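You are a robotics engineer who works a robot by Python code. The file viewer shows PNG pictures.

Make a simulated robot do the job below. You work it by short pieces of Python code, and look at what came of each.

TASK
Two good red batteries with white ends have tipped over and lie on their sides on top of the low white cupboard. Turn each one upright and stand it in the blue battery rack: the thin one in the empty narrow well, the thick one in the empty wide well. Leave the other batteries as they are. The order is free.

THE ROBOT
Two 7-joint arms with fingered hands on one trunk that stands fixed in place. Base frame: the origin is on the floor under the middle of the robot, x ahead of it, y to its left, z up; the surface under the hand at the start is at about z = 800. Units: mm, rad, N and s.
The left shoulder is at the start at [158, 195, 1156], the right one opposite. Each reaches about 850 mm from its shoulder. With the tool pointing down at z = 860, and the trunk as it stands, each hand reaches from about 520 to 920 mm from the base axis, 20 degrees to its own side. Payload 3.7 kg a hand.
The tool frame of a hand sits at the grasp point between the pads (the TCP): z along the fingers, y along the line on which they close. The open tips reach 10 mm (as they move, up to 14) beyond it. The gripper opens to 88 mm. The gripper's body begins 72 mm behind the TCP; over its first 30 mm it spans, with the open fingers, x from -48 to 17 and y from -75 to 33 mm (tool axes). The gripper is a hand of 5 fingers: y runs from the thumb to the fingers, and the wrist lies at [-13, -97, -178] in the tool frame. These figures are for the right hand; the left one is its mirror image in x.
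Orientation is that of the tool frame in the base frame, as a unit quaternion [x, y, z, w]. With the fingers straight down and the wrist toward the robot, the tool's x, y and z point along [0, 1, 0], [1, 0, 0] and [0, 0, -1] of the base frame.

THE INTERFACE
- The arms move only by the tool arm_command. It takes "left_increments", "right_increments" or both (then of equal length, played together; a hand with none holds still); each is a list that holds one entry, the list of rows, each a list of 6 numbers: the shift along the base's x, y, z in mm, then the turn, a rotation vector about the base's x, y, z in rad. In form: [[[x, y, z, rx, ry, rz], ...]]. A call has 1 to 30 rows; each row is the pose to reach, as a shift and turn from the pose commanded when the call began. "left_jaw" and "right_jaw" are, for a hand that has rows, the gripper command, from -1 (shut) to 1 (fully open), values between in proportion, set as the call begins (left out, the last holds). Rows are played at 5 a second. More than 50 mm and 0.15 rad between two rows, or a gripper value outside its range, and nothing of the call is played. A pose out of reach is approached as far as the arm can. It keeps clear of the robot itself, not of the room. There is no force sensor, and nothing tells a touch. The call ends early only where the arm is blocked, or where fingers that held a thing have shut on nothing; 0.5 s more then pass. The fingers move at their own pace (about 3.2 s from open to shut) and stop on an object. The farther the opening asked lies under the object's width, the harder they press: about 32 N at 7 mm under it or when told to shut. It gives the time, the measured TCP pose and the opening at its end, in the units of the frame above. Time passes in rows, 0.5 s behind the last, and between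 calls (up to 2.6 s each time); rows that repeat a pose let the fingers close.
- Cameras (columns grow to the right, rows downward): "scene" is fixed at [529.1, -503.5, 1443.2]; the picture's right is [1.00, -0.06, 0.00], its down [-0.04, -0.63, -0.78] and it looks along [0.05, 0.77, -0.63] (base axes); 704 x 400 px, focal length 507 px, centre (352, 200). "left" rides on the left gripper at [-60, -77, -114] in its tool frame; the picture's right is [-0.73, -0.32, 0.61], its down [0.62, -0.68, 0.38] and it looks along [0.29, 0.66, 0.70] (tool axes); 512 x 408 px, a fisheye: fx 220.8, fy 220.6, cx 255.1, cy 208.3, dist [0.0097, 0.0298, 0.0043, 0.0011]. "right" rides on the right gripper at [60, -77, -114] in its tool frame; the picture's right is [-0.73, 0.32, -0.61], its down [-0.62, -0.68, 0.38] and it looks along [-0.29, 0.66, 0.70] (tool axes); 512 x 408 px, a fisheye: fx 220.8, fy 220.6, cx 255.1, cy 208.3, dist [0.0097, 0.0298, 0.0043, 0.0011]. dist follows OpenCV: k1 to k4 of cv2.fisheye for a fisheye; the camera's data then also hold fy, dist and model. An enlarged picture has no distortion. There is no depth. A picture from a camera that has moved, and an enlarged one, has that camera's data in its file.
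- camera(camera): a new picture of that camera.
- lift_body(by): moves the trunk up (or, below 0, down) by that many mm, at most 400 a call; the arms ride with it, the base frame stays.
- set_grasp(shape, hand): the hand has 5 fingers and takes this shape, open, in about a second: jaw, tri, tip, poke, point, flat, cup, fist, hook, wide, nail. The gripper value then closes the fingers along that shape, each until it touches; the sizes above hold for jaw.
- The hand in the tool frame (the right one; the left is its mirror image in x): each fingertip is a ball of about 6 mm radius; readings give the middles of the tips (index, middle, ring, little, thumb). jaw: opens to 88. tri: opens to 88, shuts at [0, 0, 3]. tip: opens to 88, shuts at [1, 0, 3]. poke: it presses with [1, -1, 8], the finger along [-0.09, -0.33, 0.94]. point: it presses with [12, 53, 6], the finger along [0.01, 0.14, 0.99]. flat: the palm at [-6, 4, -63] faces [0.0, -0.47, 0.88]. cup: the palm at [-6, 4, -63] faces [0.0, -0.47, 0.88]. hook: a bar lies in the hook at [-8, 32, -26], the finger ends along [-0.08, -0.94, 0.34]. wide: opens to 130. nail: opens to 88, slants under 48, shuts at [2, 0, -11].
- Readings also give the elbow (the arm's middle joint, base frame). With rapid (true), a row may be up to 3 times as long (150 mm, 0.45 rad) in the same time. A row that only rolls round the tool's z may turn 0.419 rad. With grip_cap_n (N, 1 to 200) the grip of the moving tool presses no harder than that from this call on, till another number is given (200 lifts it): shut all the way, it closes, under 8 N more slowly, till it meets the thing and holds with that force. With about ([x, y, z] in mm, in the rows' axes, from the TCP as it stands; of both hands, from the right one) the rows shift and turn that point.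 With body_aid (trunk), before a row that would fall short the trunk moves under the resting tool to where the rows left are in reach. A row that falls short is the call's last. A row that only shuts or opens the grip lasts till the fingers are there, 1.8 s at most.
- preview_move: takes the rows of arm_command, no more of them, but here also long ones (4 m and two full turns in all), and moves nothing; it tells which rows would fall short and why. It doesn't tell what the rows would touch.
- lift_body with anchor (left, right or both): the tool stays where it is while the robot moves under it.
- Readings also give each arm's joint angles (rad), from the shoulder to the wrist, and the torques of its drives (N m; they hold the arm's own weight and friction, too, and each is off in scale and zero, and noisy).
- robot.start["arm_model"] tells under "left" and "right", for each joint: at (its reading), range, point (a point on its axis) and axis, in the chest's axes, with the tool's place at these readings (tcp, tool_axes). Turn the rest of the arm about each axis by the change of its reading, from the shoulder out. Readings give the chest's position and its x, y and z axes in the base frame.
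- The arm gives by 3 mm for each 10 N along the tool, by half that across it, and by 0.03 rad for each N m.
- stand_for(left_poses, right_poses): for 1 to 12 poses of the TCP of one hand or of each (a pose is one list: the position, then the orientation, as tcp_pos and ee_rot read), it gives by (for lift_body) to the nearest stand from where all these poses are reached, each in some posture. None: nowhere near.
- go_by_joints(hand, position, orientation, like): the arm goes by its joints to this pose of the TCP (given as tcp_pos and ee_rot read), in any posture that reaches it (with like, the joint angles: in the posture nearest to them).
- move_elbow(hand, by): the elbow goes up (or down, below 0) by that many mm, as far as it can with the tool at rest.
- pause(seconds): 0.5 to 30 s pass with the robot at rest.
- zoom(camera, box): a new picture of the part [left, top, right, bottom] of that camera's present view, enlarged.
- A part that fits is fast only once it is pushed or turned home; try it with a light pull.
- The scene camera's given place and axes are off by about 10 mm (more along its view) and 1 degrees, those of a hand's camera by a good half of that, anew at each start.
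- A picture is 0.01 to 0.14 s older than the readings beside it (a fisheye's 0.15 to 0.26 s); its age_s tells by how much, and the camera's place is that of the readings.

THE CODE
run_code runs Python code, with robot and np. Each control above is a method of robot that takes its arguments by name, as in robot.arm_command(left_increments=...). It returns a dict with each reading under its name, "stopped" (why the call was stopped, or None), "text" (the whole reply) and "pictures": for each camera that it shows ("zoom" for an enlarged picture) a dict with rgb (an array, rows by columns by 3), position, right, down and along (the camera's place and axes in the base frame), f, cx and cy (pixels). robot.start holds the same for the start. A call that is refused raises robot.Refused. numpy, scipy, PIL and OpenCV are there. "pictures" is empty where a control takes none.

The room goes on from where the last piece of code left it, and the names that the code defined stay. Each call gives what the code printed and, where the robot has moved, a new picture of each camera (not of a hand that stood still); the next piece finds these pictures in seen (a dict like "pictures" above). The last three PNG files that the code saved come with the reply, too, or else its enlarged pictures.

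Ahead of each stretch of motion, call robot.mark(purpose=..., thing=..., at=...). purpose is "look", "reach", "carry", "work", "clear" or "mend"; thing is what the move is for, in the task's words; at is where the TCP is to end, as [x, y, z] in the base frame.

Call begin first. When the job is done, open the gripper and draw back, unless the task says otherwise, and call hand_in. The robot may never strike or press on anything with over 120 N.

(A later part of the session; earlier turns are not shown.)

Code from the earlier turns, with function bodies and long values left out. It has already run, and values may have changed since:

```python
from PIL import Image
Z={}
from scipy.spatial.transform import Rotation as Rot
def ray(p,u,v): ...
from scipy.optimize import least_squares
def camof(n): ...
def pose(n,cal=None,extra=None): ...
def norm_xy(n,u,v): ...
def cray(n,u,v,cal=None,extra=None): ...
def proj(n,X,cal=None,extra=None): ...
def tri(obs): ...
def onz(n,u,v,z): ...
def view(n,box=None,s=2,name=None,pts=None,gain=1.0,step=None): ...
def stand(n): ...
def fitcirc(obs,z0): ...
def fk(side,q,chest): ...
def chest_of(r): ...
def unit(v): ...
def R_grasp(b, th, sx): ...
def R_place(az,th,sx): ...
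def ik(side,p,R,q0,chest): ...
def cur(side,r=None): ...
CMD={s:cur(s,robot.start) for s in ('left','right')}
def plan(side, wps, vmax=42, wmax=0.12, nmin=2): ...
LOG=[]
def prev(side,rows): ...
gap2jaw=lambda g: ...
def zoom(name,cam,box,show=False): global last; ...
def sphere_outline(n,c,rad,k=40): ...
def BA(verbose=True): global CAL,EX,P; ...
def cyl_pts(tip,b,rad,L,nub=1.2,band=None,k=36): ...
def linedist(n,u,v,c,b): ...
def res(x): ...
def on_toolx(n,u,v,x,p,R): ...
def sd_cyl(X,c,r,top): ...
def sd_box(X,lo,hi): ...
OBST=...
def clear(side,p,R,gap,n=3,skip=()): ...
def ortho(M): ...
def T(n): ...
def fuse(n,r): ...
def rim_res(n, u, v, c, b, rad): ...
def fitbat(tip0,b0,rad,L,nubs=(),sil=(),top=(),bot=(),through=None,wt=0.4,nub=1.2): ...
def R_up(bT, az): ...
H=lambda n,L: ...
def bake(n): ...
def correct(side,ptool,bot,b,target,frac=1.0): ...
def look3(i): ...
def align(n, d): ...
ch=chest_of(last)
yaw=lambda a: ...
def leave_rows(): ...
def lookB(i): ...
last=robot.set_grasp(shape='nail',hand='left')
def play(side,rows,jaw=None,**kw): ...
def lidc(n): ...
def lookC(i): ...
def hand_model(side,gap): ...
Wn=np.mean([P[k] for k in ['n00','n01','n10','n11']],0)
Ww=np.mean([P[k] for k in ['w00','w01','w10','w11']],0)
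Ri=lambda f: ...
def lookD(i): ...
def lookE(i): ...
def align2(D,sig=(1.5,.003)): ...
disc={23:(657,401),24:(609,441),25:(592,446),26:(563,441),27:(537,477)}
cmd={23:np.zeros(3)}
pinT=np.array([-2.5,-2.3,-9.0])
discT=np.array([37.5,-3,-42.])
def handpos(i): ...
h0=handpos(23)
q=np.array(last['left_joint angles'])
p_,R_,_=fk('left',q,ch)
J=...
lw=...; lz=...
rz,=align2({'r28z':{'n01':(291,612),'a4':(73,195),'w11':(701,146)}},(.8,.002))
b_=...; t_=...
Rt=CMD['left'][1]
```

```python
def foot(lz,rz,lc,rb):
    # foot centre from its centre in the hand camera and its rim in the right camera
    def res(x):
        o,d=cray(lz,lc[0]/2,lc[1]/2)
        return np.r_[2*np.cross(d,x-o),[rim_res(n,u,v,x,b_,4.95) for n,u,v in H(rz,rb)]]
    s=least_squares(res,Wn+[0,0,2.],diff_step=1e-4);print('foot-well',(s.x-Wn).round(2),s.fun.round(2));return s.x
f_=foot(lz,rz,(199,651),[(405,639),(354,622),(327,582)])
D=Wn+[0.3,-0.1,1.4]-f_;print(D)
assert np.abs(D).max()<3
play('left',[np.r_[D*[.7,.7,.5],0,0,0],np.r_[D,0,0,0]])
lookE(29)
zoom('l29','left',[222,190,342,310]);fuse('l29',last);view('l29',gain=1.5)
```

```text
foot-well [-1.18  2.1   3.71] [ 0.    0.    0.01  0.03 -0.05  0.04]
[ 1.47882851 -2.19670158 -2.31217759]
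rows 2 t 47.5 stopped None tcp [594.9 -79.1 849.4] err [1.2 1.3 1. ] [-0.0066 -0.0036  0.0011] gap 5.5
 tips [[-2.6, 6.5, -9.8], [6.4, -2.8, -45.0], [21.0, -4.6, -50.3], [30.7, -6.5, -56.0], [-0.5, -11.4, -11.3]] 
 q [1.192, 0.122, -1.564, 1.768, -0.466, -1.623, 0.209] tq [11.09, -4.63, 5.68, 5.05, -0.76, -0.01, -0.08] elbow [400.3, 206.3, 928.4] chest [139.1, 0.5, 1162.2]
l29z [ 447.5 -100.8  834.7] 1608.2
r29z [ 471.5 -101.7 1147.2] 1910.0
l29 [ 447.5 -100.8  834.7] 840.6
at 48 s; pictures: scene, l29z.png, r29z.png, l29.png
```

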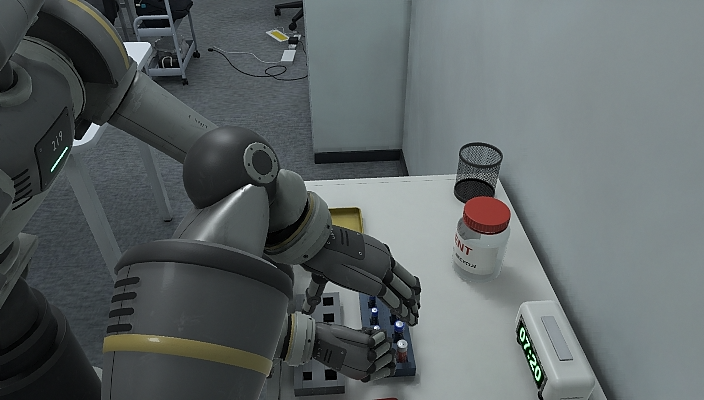

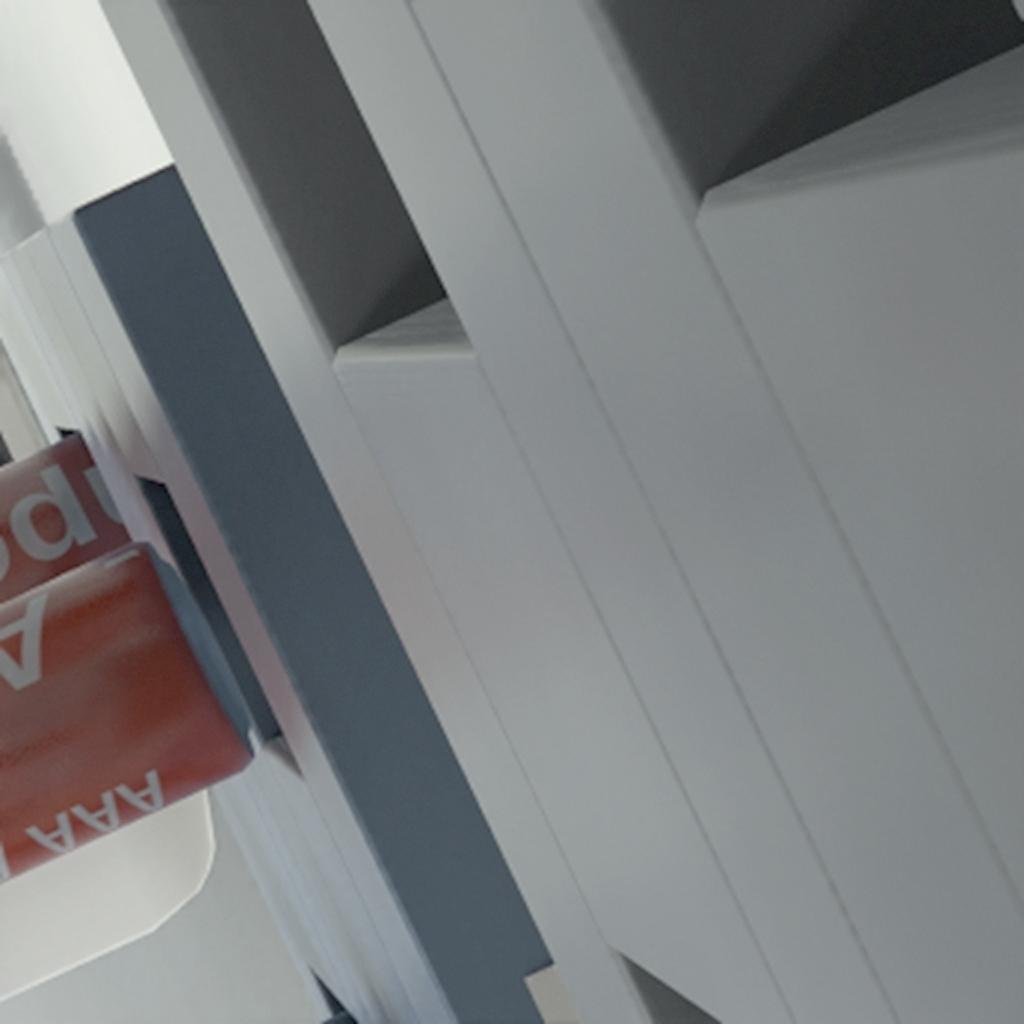

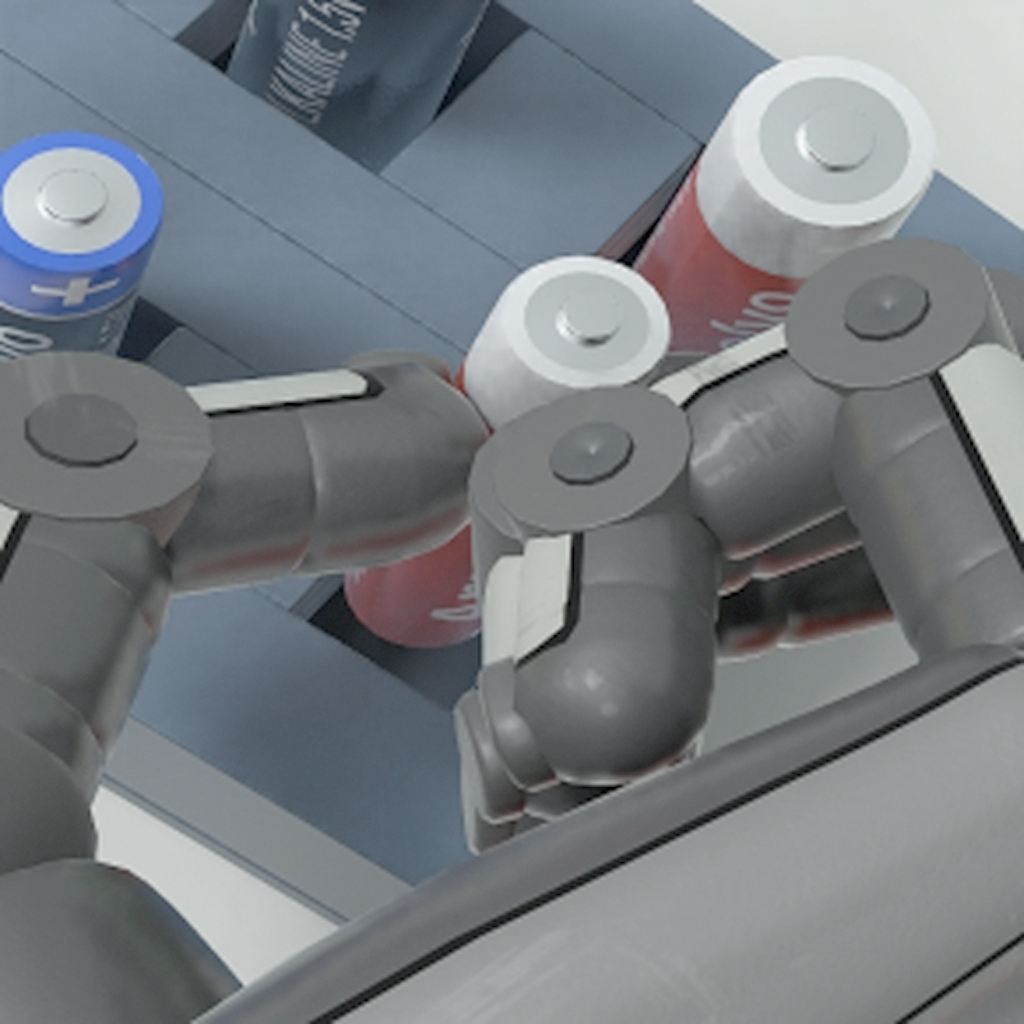

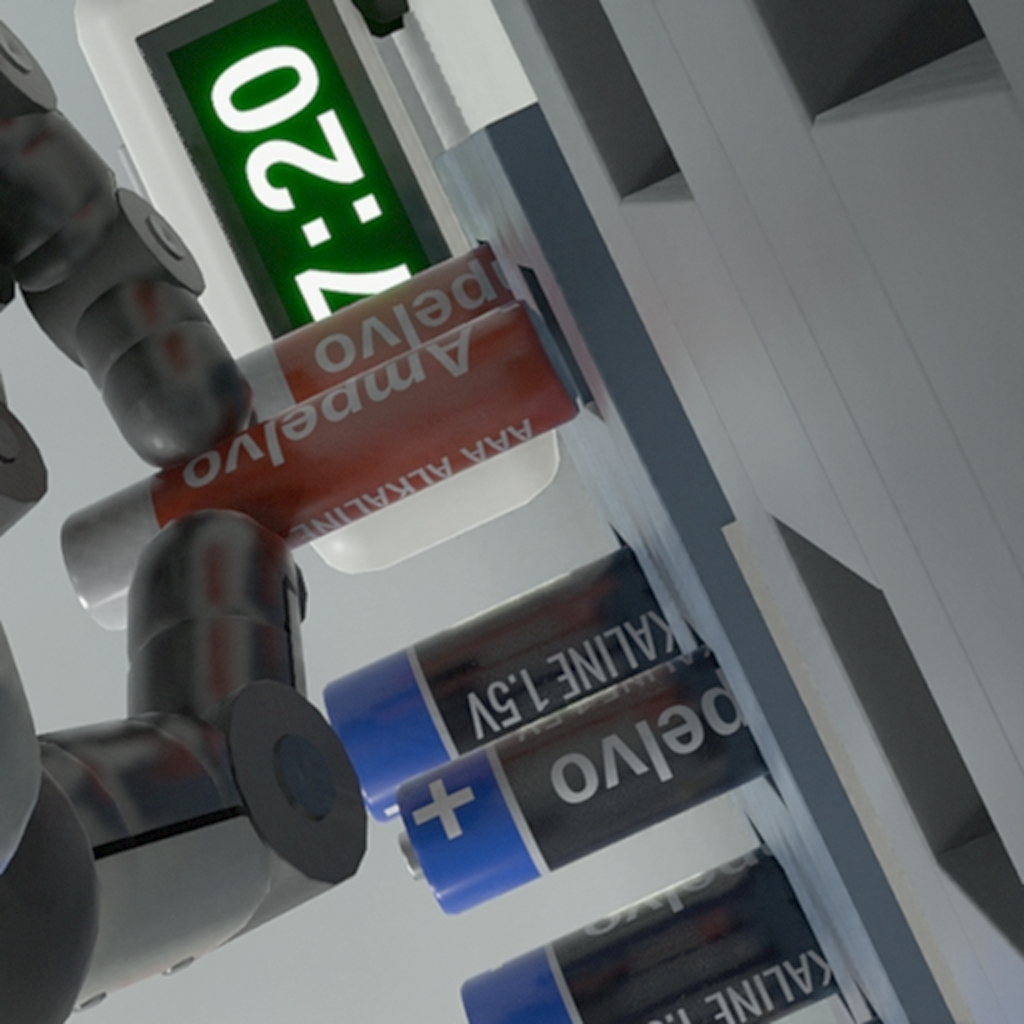

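```python
lz,lw=align2({'l29z':{'A':(74,214),'n00':(164,482),'n10':(131,474),'n11':(259,745),'n01':(303,779),'w00':(79,432)},'l29':{'A':(485,127),'B':(433,159)}})
rz,=align2({'r29z':{'n01':(291,611),'a4':(73,194),'w11':(701,145),'n00':(452,712)}},(.8,.002))
f_=foot(lz,rz,(199,651),[(421,648),(370,631),(344,591)])
disc[29]=(591,452);cmd[29]=cmd[28]+D
print((handpos(29)-h0).round(2),'minus cmd',(handpos(29)-h0-cmd[29]).round(2))
```

```text
['l29z', 'l29'] nudge [ 1.535 -0.086  0.88   0.002 -0.    -0.003] res px [-2.  0.  3.  1.  1.  0. -1.  1.  0. -2.  1. -1. -1.  1. -3. -1.]
['r29z'] nudge [-0.095 -0.197  0.456  0.001  0.    -0.001] res px [ 1.  1. -1.  1. -1.  0.  0. -2.]
foot-well [-0.35  0.89  1.16] [ 0.    0.    0.02 -0.02 -0.03  0.09]
[  1.07   1.43 -14.79] minus cmd [-0.81  1.18 -4.08]
at 48 s; pictures: none, as the robot has not moved
```

```python
robot.mark(purpose='carry',thing='thin red battery',at=(CMD['left'][0]+[-1,-.8,-13]).round(1).tolist())
D=np.array([0.55,-0.65,-3.6])
play('left',[[0.45,-0.55,-1.0,0,0,0],np.r_[D,0,0,0]])
lookE(30)
zoom('l30','left',[222,190,342,310]);fuse('l30',last);view('l30',gain=1.5)
```

```text
rows 2 t 48.3 stopped None tcp [596.4 -81.  844.9] err [2.2 0.1 0.1] [-0.0066 -0.0036  0.0011] gap 4.3
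 tips [[-2.6, 6.5, -9.8], [6.4, -2.8, -45.0], [21.0, -4.6, -50.3], [30.7, -6.5, -56.0], [-1.4, -12.0, -12.1]] 
 q [1.189, 0.117, -1.566, 1.756, -0.469, -1.616, 0.215] tq [11.04, -4.14, 5.73, 5.16, -0.74, -0.08, -0.05] elbow [401.7, 205.9, 924.3] chest [139.1, 0.5, 1162.2]
l30z [ 448.1 -101.2  829.8] 1608.2
r30z [ 471.5 -101.6 1147.2] 1910.0
l30 [ 448.1 -101.2  829.8] 840.6
at 48 s; pictures: scene, left, l30z.png, r30z.png, l30.png
```

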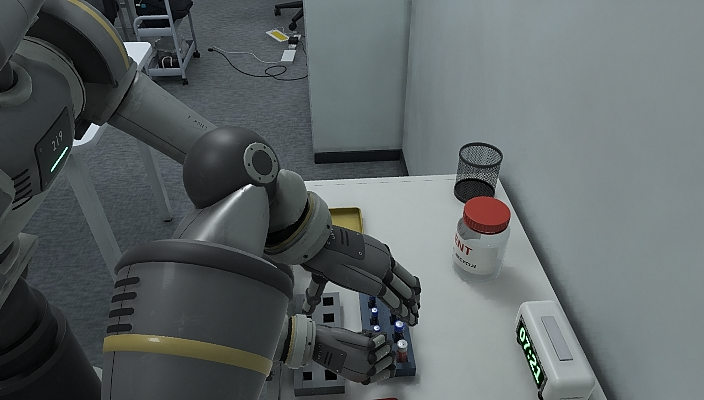

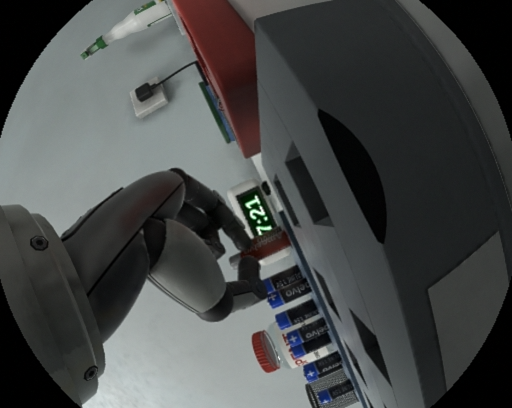

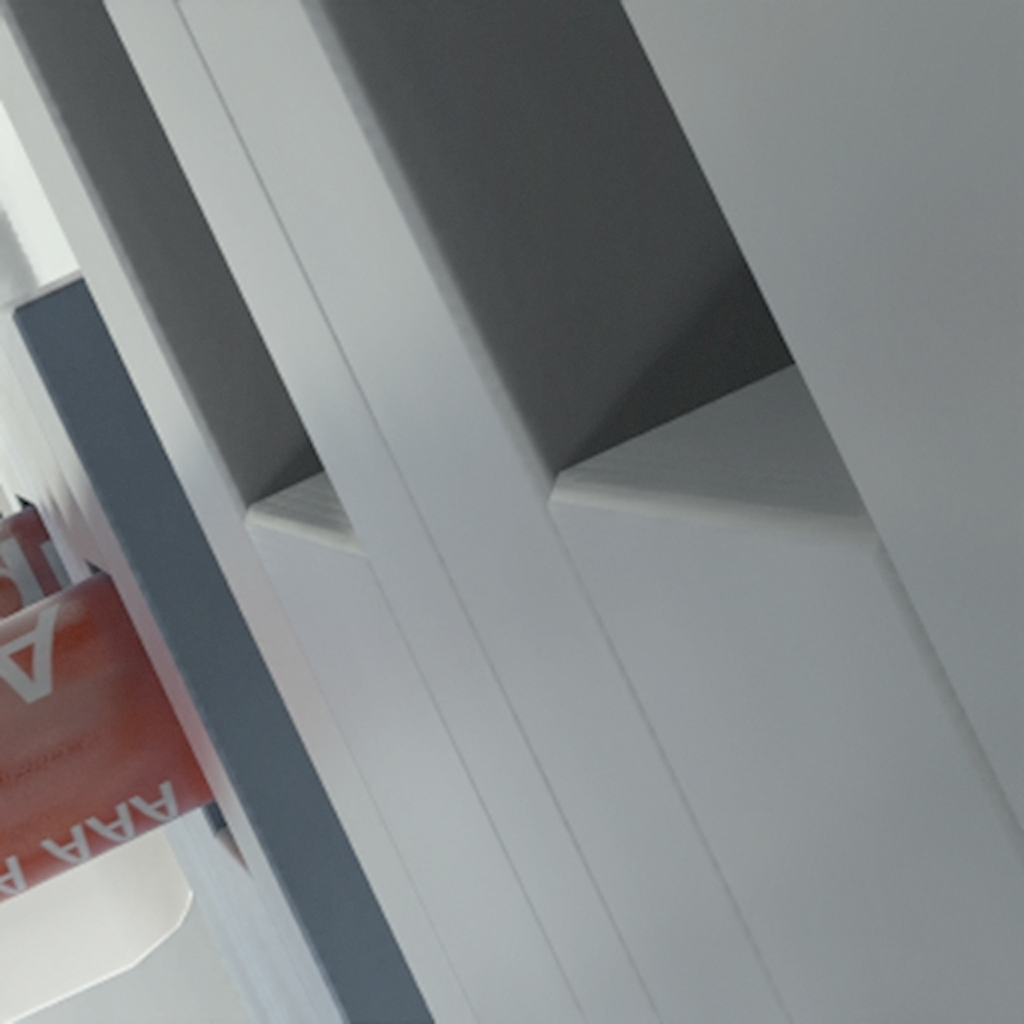

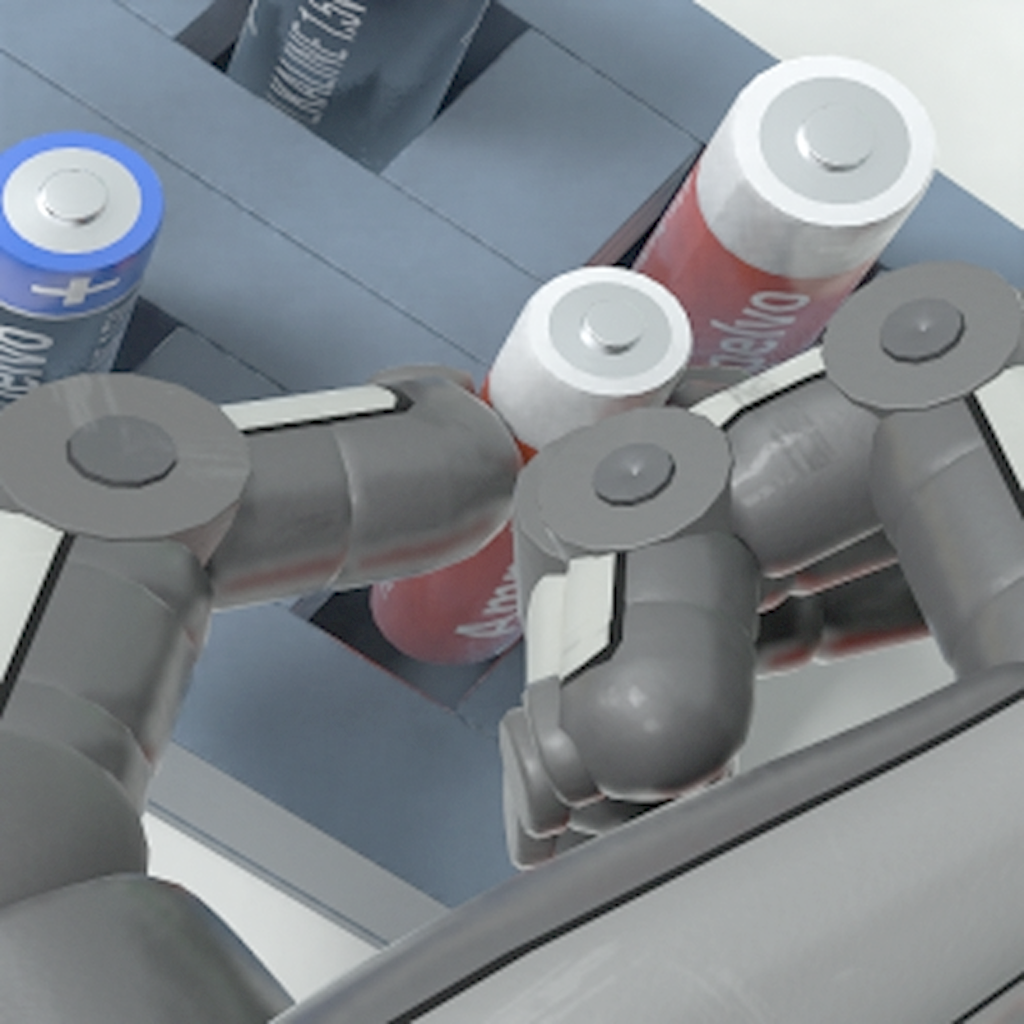

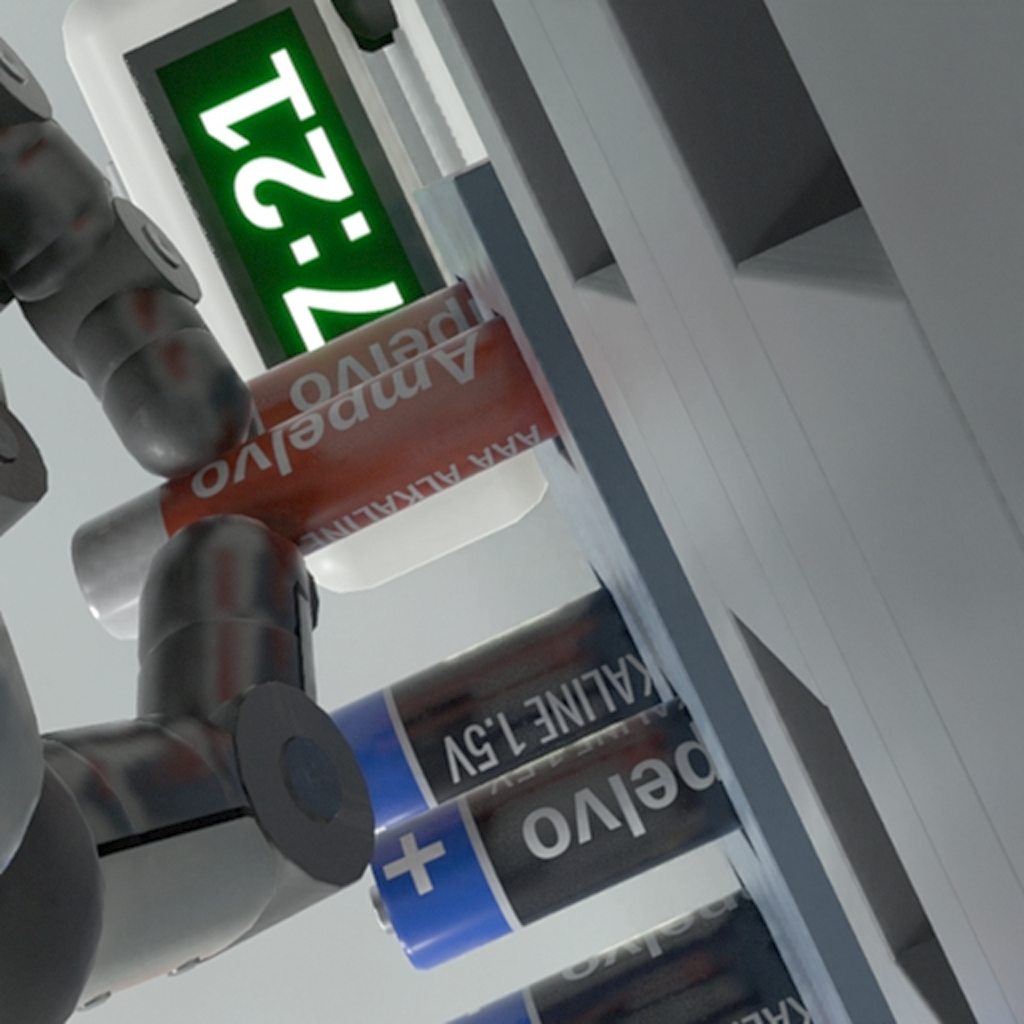

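```python
lz,lw=align2({'l30z':{'A':(13,311),'n00':(107,572),'n11':(215,832),'n01':(250,875),'w00':(36,505)},'l30':{'A':(454,177),'B':(414,193)}})
rz,=align2({'r30z':{'n01':(291,610),'a4':(73,194),'w11':(701,145),'n00':(452,712)}},(.8,.002))
disc[30]=(634,473);cmd[30]=cmd[29]+D
print((handpos(30)-h0).round(2),'minus cmd',(handpos(30)-h0-cmd[30]).round(2))
t_,b2=fitbat(Wn+[6,1,41],unit([.14,.04,1]),5.1,44.2,nubs=H(rz,[(613,322)])+H(lw,[(88,590)]),
  sil=H(lz,[(5,617),(85,579),(5,900),(200,807)])+H(lw,[(162,485),(320,406),(330,547),(460,485)]),
  top=H(rz,[(608,267)]),bot=H(rz,[(447,664),(396,647),(370,606)]))
ft=t_-44.2*b2-Wn;print('axis',b2,'foot',ft,'lip',ft-b2*ft[2]/b2[2],pose(lz)[0])
c=CMD['left'][1].T@(t_-handpos(30));bb=CMD['left'][1].T@b2;print((c-bb*(c@bb)).round(2),c@bb)
assert ft[2]<-1.2
play('left',[[0,0.6,-2.5,0,0,0],[-0.4,0.7,-5.5,0,0,0],[-1.0,0.6,-8.2,0,0,0],[-1.5,0.5,-9.8,0,0,0]])
zoom('l31','left',[222,190,342,310]);fuse('l31',last);view('l31',gain=1.5)
zoom('r31z','right',[116,212,156,252]);fuse('r31z',last);view('r31z',gain=1.7)
```

```text
['l30z', 'l30'] nudge [ 0.426 -0.481  1.32   0.003 -0.003 -0.001] res px [-2. -0.  6.  3. -4.  0.  1. -3.  1.  0. -2.  1. -3. -3.]
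['r30z'] nudge [-0.023 -0.2    0.413  0.001  0.    -0.001] res px [ 1.  1. -1.  0. -1.  0.  0. -2.]
[  2.67  -0.85 -18.33] minus cmd [ 0.24 -0.46 -4.02]
fit res [ 0.07  0.01  0.03 -0.01 -0.02  0.07  0.26  0.18  0.03  0.07  0.04  0.03  0.27  0.32  0.01  0.03 -0.07  0.01]
axis [0.17066557 0.04720909 0.98419742] foot [ 0.76869622 -0.89794657 -2.85932733] lip [ 1.26452025 -0.76079294  0.        ] [ 449.06054161 -102.25957232  826.38798809]
[0.97 1.05 4.82] 15.26607170601389
rows 4 t 49.4 stopped None tcp [593. -82. 836.] err [ 0.3 -1.4  1. ] [-0.0035 -0.0025  0.0032] gap 4.3
 tips [[-2.6, 6.5, -9.8], [6.4, -2.8, -45.0], [21.0, -4.6, -50.3], [30.7, -6.5, -56.0], [-1.4, -12.0, -12.1]] 
 q [1.175, 0.117, -1.576, 1.74, -0.485, -1.606, 0.23] tq [11.24, -4.2, 5.53, 4.91, -0.75, -0.01, -0.09] elbow [396.9, 204.1, 921.8] chest [139.1, 0.5, 1162.2]
l31 [ 446.6 -100.8  820.4] 840.6
r31z [ 471.5 -101.6 1147.1] 1910.0
at 49 s; pictures: scene, left, l31.png, r31z.png
```

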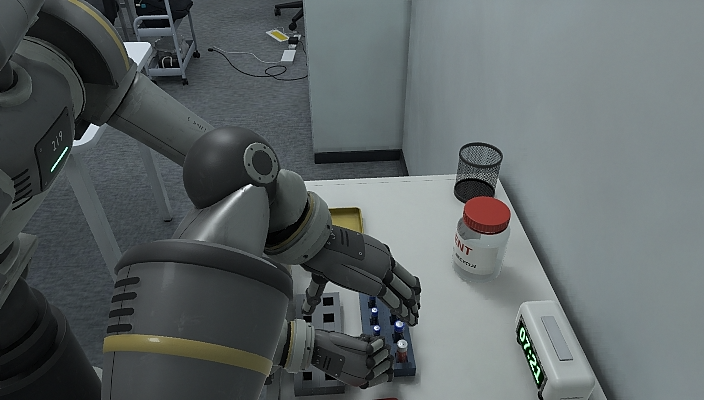

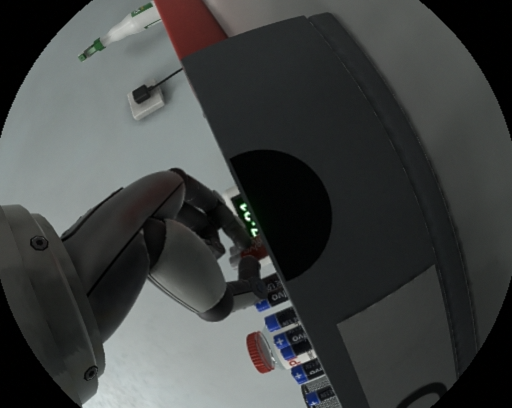

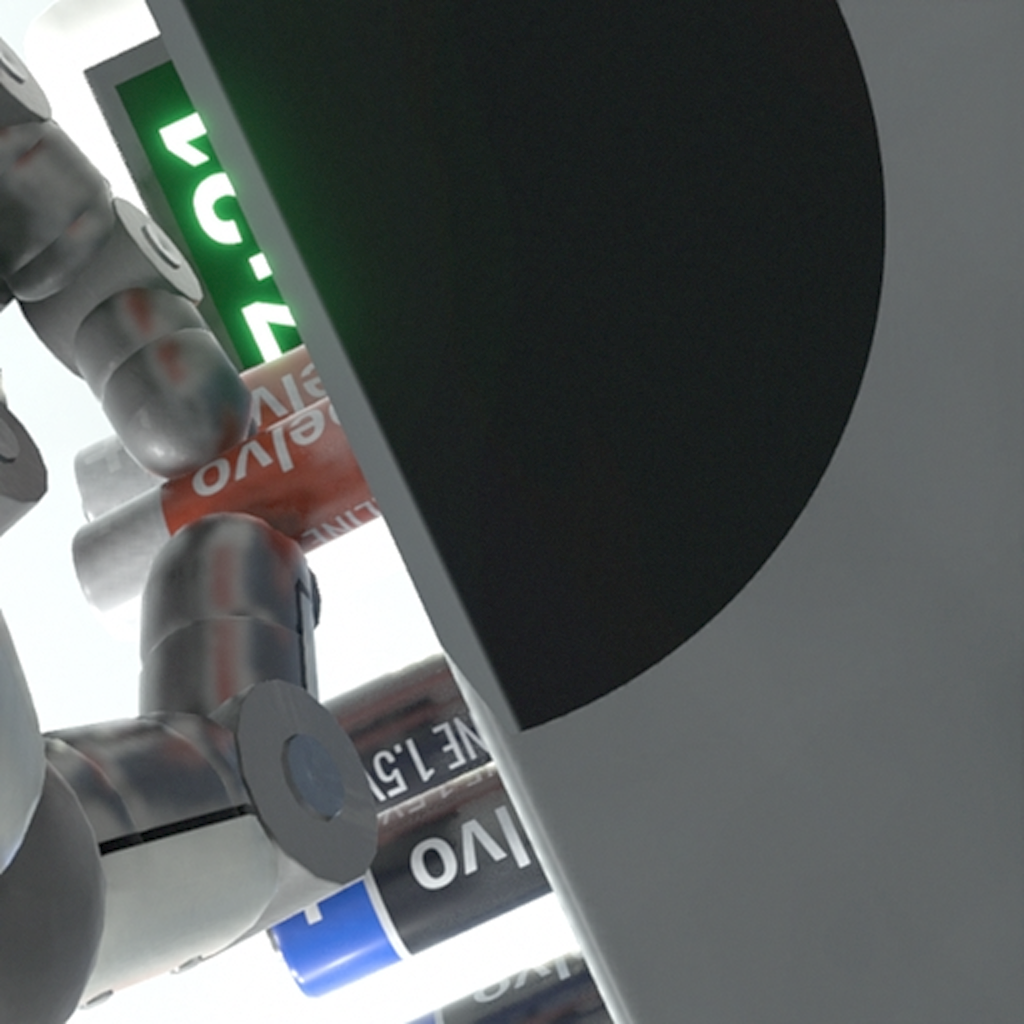

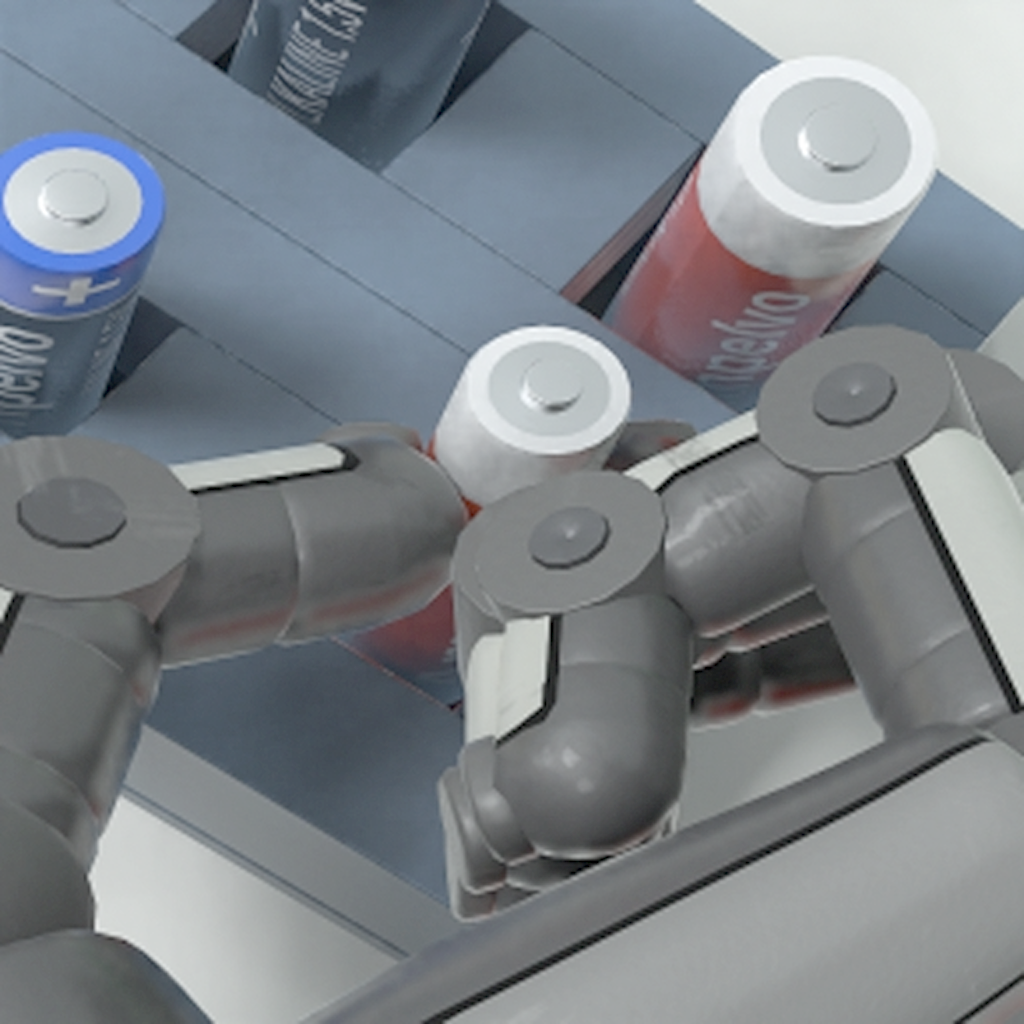

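```python
robot.mark(purpose='clear',thing='thin red battery',at=[560,-40,950])
try:
    play('left',[[-0.8,0,-1.6,0,0,0]]*4,jaw=gap2jaw(24))
except RuntimeError as e: print(e)
zoom('l32','left',[222,190,342,310]);fuse('l32',last);view('l32',gain=1.0)
zoom('r32z','right',[116,212,156,252]);fuse('r32z',last);view('r32z',gain=1.7)
```

```text
rows 4 t 50.7 stopped None tcp [593.5 -80.2 834.1] err [1.6 0.4 0.7] [-0.0042 -0.0056  0.0023] gap 26.0
 tips [[-2.1, 16.5, -10.1], [7.2, -3.6, -40.8], [21.4, -6.1, -48.1], [31.2, -6.1, -54.9], [-2.4, -20.6, -11.8]] 
 q [1.171, 0.117, -1.578, 1.735, -0.489, -1.602, 0.234] tq [11.25, -4.82, 5.59, 4.96, -0.7, -0.1, -0.07] elbow [395.6, 202.3, 922.5] chest [139.1, 0.5, 1162.2]
l32 [ 445.6 -100.   819.3] 840.6
r32z [ 471.5 -101.6 1147.1] 1910.0
at 51 s; pictures: scene, left, l32.png, r32z.png
```

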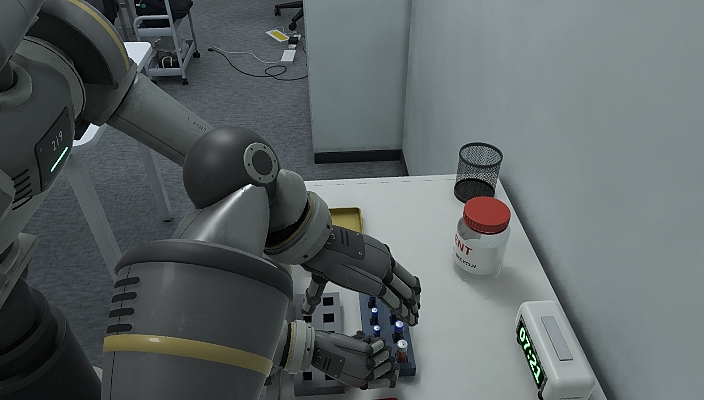

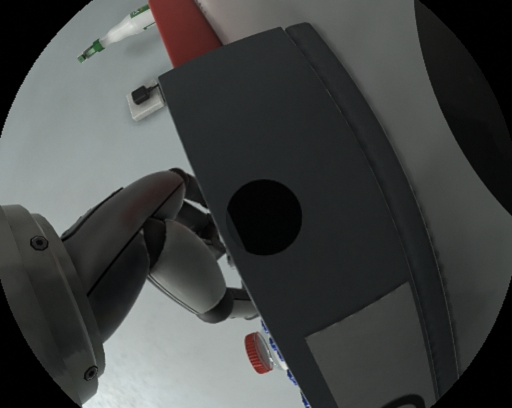

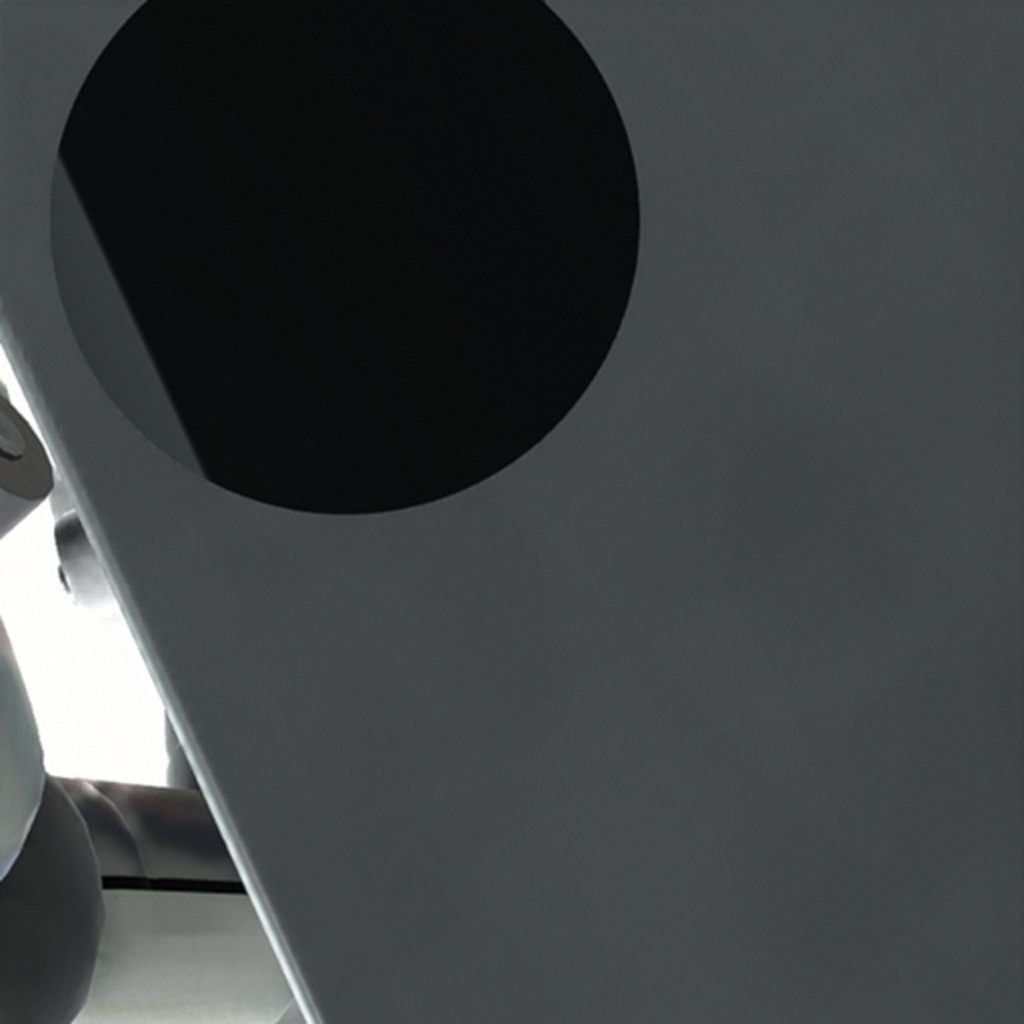

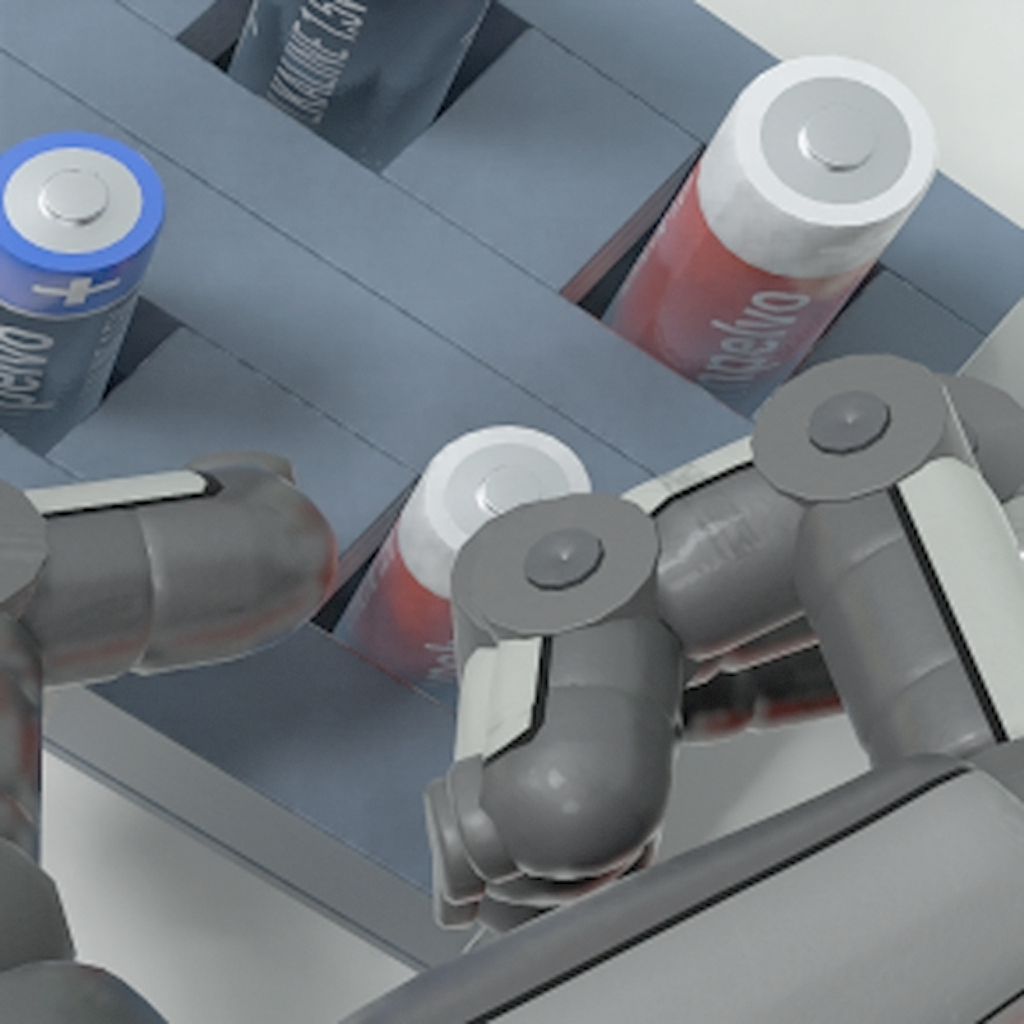

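```python
OBST['thin']=lambda X:sd_cyl(X,Wn,5.3,847.5)
pc,Rc=CMD['left'];Rend=yaw(-30)@Rot.from_rotvec(0.35*Rc[:,1]*-1).as_matrix()@Rc
print(Rc[:,2].round(2),Rend[:,2].round(2))
rv=Rot.from_matrix(Rend@Rc.T).as_rotvec();Ri=lambda f:Rot.from_rotvec(rv*f).as_matrix()@Rc
pend=np.array([575,150,985.])
rows=plan('left',[(pc+[-1,0,30],Rc),(pc+[-6,22,72],Ri(.12)),(pend,Rend)],vmax=28)
worst=99
for r in rows:
    pp=pc+r[:3];RR=Rot.from_rotvec(r[3:]).as_matrix()@Rc;c=clear('left',pp,RR,25,2);worst=min(worst,c[0][0]);print(pp.round(),c)
prev('left',rows)
assert worst>2 and Rend[2,2]<Rc[2,2]
robot.mark(purpose='clear',thing='thin red battery',at=pend.tolist())
play('left',rows,jaw=gap2jaw(40))
zoom('sF','scene',[345,285,435,385]);view('sF',gain=1.4)
zoom('rF','right',[85,170,170,255]);fuse('rF',last);view('rF',gain=1.4)
```

```text
[ 0.73  0.57 -0.37] [ 0.74  0.1  -0.67]
[592. -81. 844.] [(2.6, 'thin', 'thumb'), (10.7, 'a4', 'thumb')]
[591. -81. 865.] [(14.7, 'thin', 'thumb'), (16.6, 'red', 'index')]
[588. -71. 890.] [(35.2, 'red', 'index'), (37.3, 'thin', 'index')]
[585. -53. 910.] [(54.2, 'red', 'index'), (57.9, 'thin', 'index')]
[583. -32. 928.] [(73.0, 'b4', 'index'), (73.9, 'red', 'index')]
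[581. -10. 943.] [(88.6, 'b4', 'index'), (89.5, 'b3', 'index')]
[579.  14. 956.] [(102.2, 'b3', 'index'), (103.9, 'b2', 'index')]
[578.  39. 966.] [(113.7, 'b2', 'index'), (115.6, 'a2', 'index')]
[577.  65. 974.] [(122.6, 'b1', 'index'), (123.8, 'b2', 'index')]
[576.  92. 980.] [(130.0, 'b1', 'index'), (131.7, 'a1', 'index')]
[575. 119. 984.] [(139.1, 'b1', 'index'), (140.2, 'a1', 'index')]
[575. 140. 985.] [(147.5, 'b1', 'index'), (148.4, 'a1', 'index')]
[575. 150. 985.] [(152.3, 'b1', 'index'), (153.0, 'a1', 'index')]
every row is in reach
left fingertips at the last pose, as now bent (base frame): [[570.0, 131.0, 992.0], [550.0, 150.0, 1019.0], [554.0, 154.0, 1034.0], [555.0, 154.0, 1046.0], [563.0, 168.0, 992.0]]
rows 13 t 53.8 stopped None tcp [576.5 151.3 985.9] err [1.5 1.3 0.9] [-0.0018 -0.0017  0.0078] gap 39.9
 tips [[-0.9, 25.8, -11.6], [7.0, -2.6, -39.3], [20.8, -5.8, -46.8], [30.3, -7.0, -51.9], [-1.1, -26.2, -12.0]] 
 q [1.396, 1.213, -1.133, 2.412, 0.768, -0.794, -0.319] tq [8.37, 3.98, 6.61, 2.12, -0.29, 0.3, -0.05] elbow [284.6, 498.9, 1093.1] chest [139.2, 0.4, 1162.2]
sF [ 529.1 -503.5 1443.2] 2027.5
rF [ 471.7 -101.7 1147. ] 918.1
at 54 s; pictures: scene, left, sF.png, rF.png
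```

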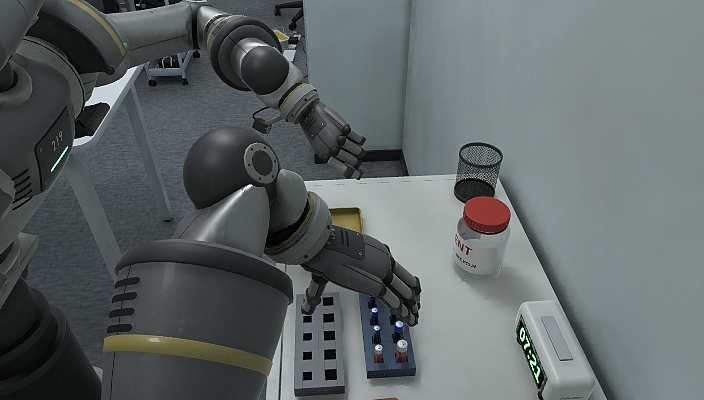

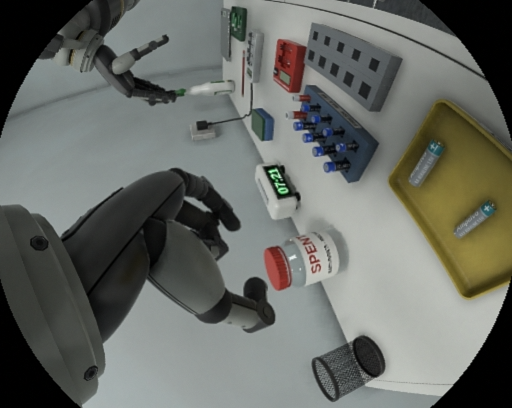

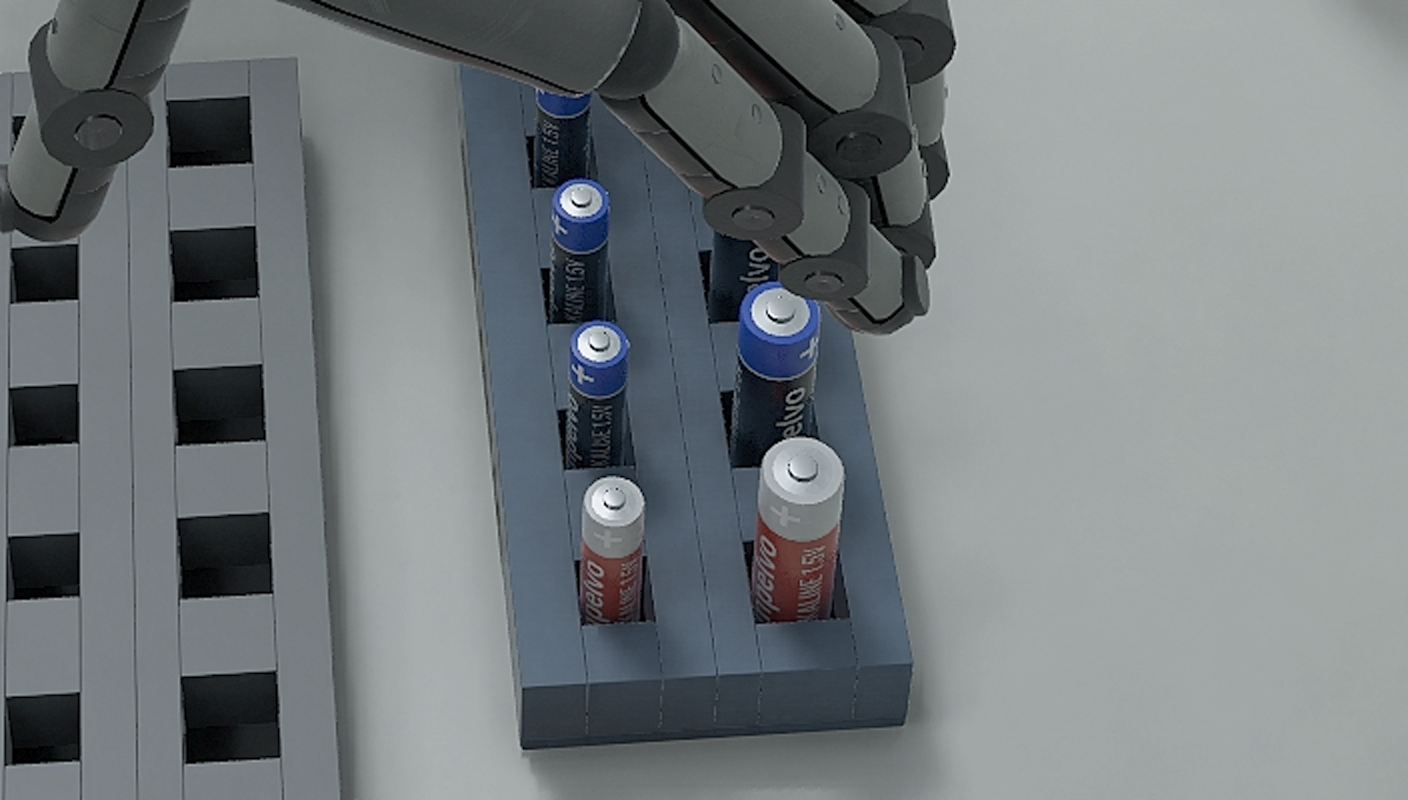

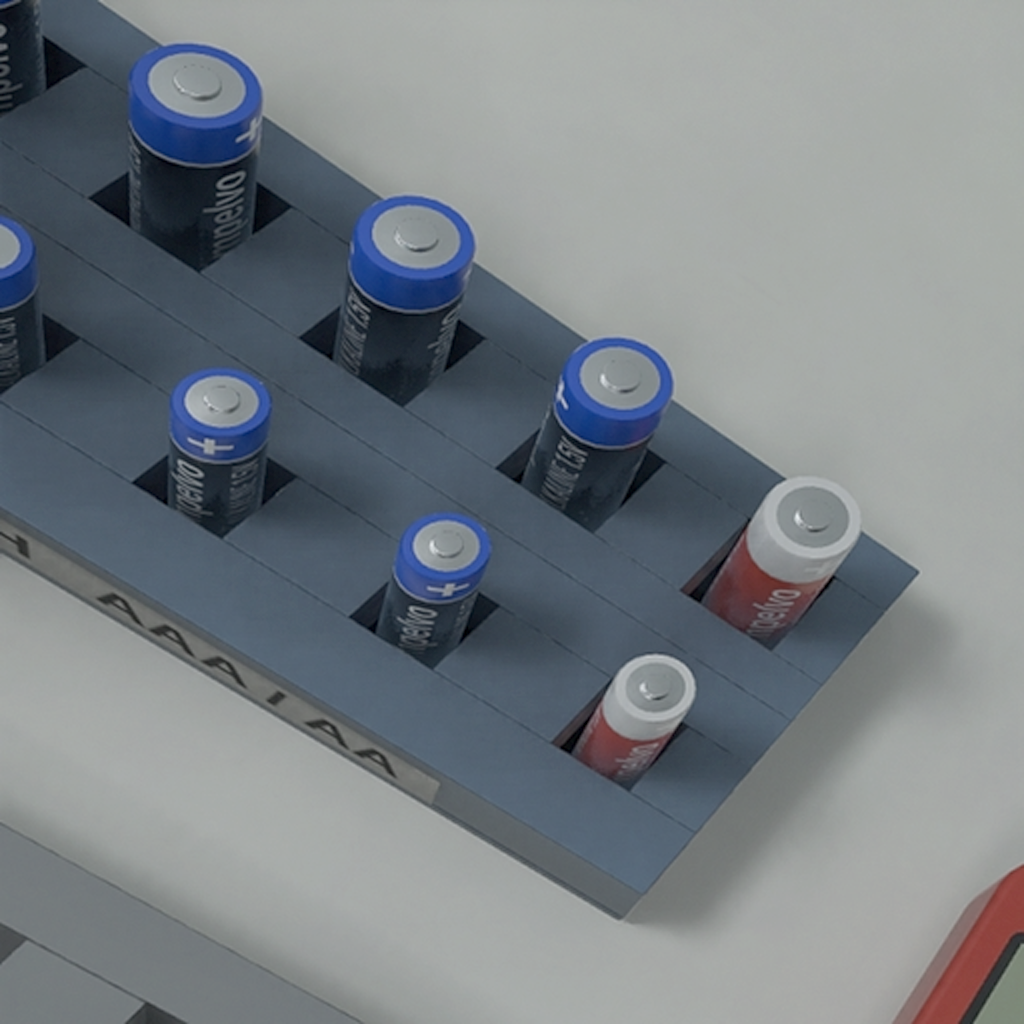

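```python
for nm,a,b_,W in [('thin red',(614,496),(655,685),Wn),('thin blue',(600,341),(446,541),None),('thick red',(803,466),(812,514),Ww),('thick blue',(781,308),(620,373),None)]:
    X,e=tri(H('sF',[a])+H('rF',[b_]));print(nm,X,e,None if W is None else (X-W).round(1))
zoom('s_jar3','scene',[425,190,525,290]);print('jar shift',onz('s_jar3',*lidc('s_jar3'),922)-onz('s_jar',*lidc('s_jar'),922))
r=robot.camera(camera='right')
Image.fromarray(np.hstack([Z['right0']['rgb'],r['pictures']['right']['rgb']])).save('before_after.png')
```

```text
thin red [582.  -85.1 847.6] [0.3, 0.3] [-1.1 -0.8 29.2]
thin blue [583.2 -52.2 846.9] [0.1, 0.1] None
thick red [614.3 -85.2 852.8] [0.3, 0.3] [-0.8 -0.9 34.4]
thick blue [615.2 -52.3 853. ] [0.2, 0.2] None
s_jar3 [ 529.1 -503.5 1443.2] 2027.5
jar shift [ 2.2 -0.1  0. ]
at 54 s; pictures: before_after.png
```

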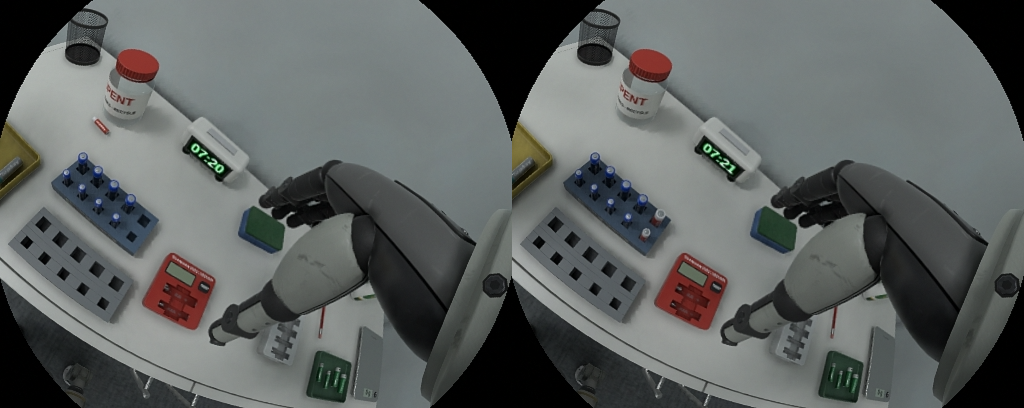

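Request:
hand_in()

```text
Handed in.
```

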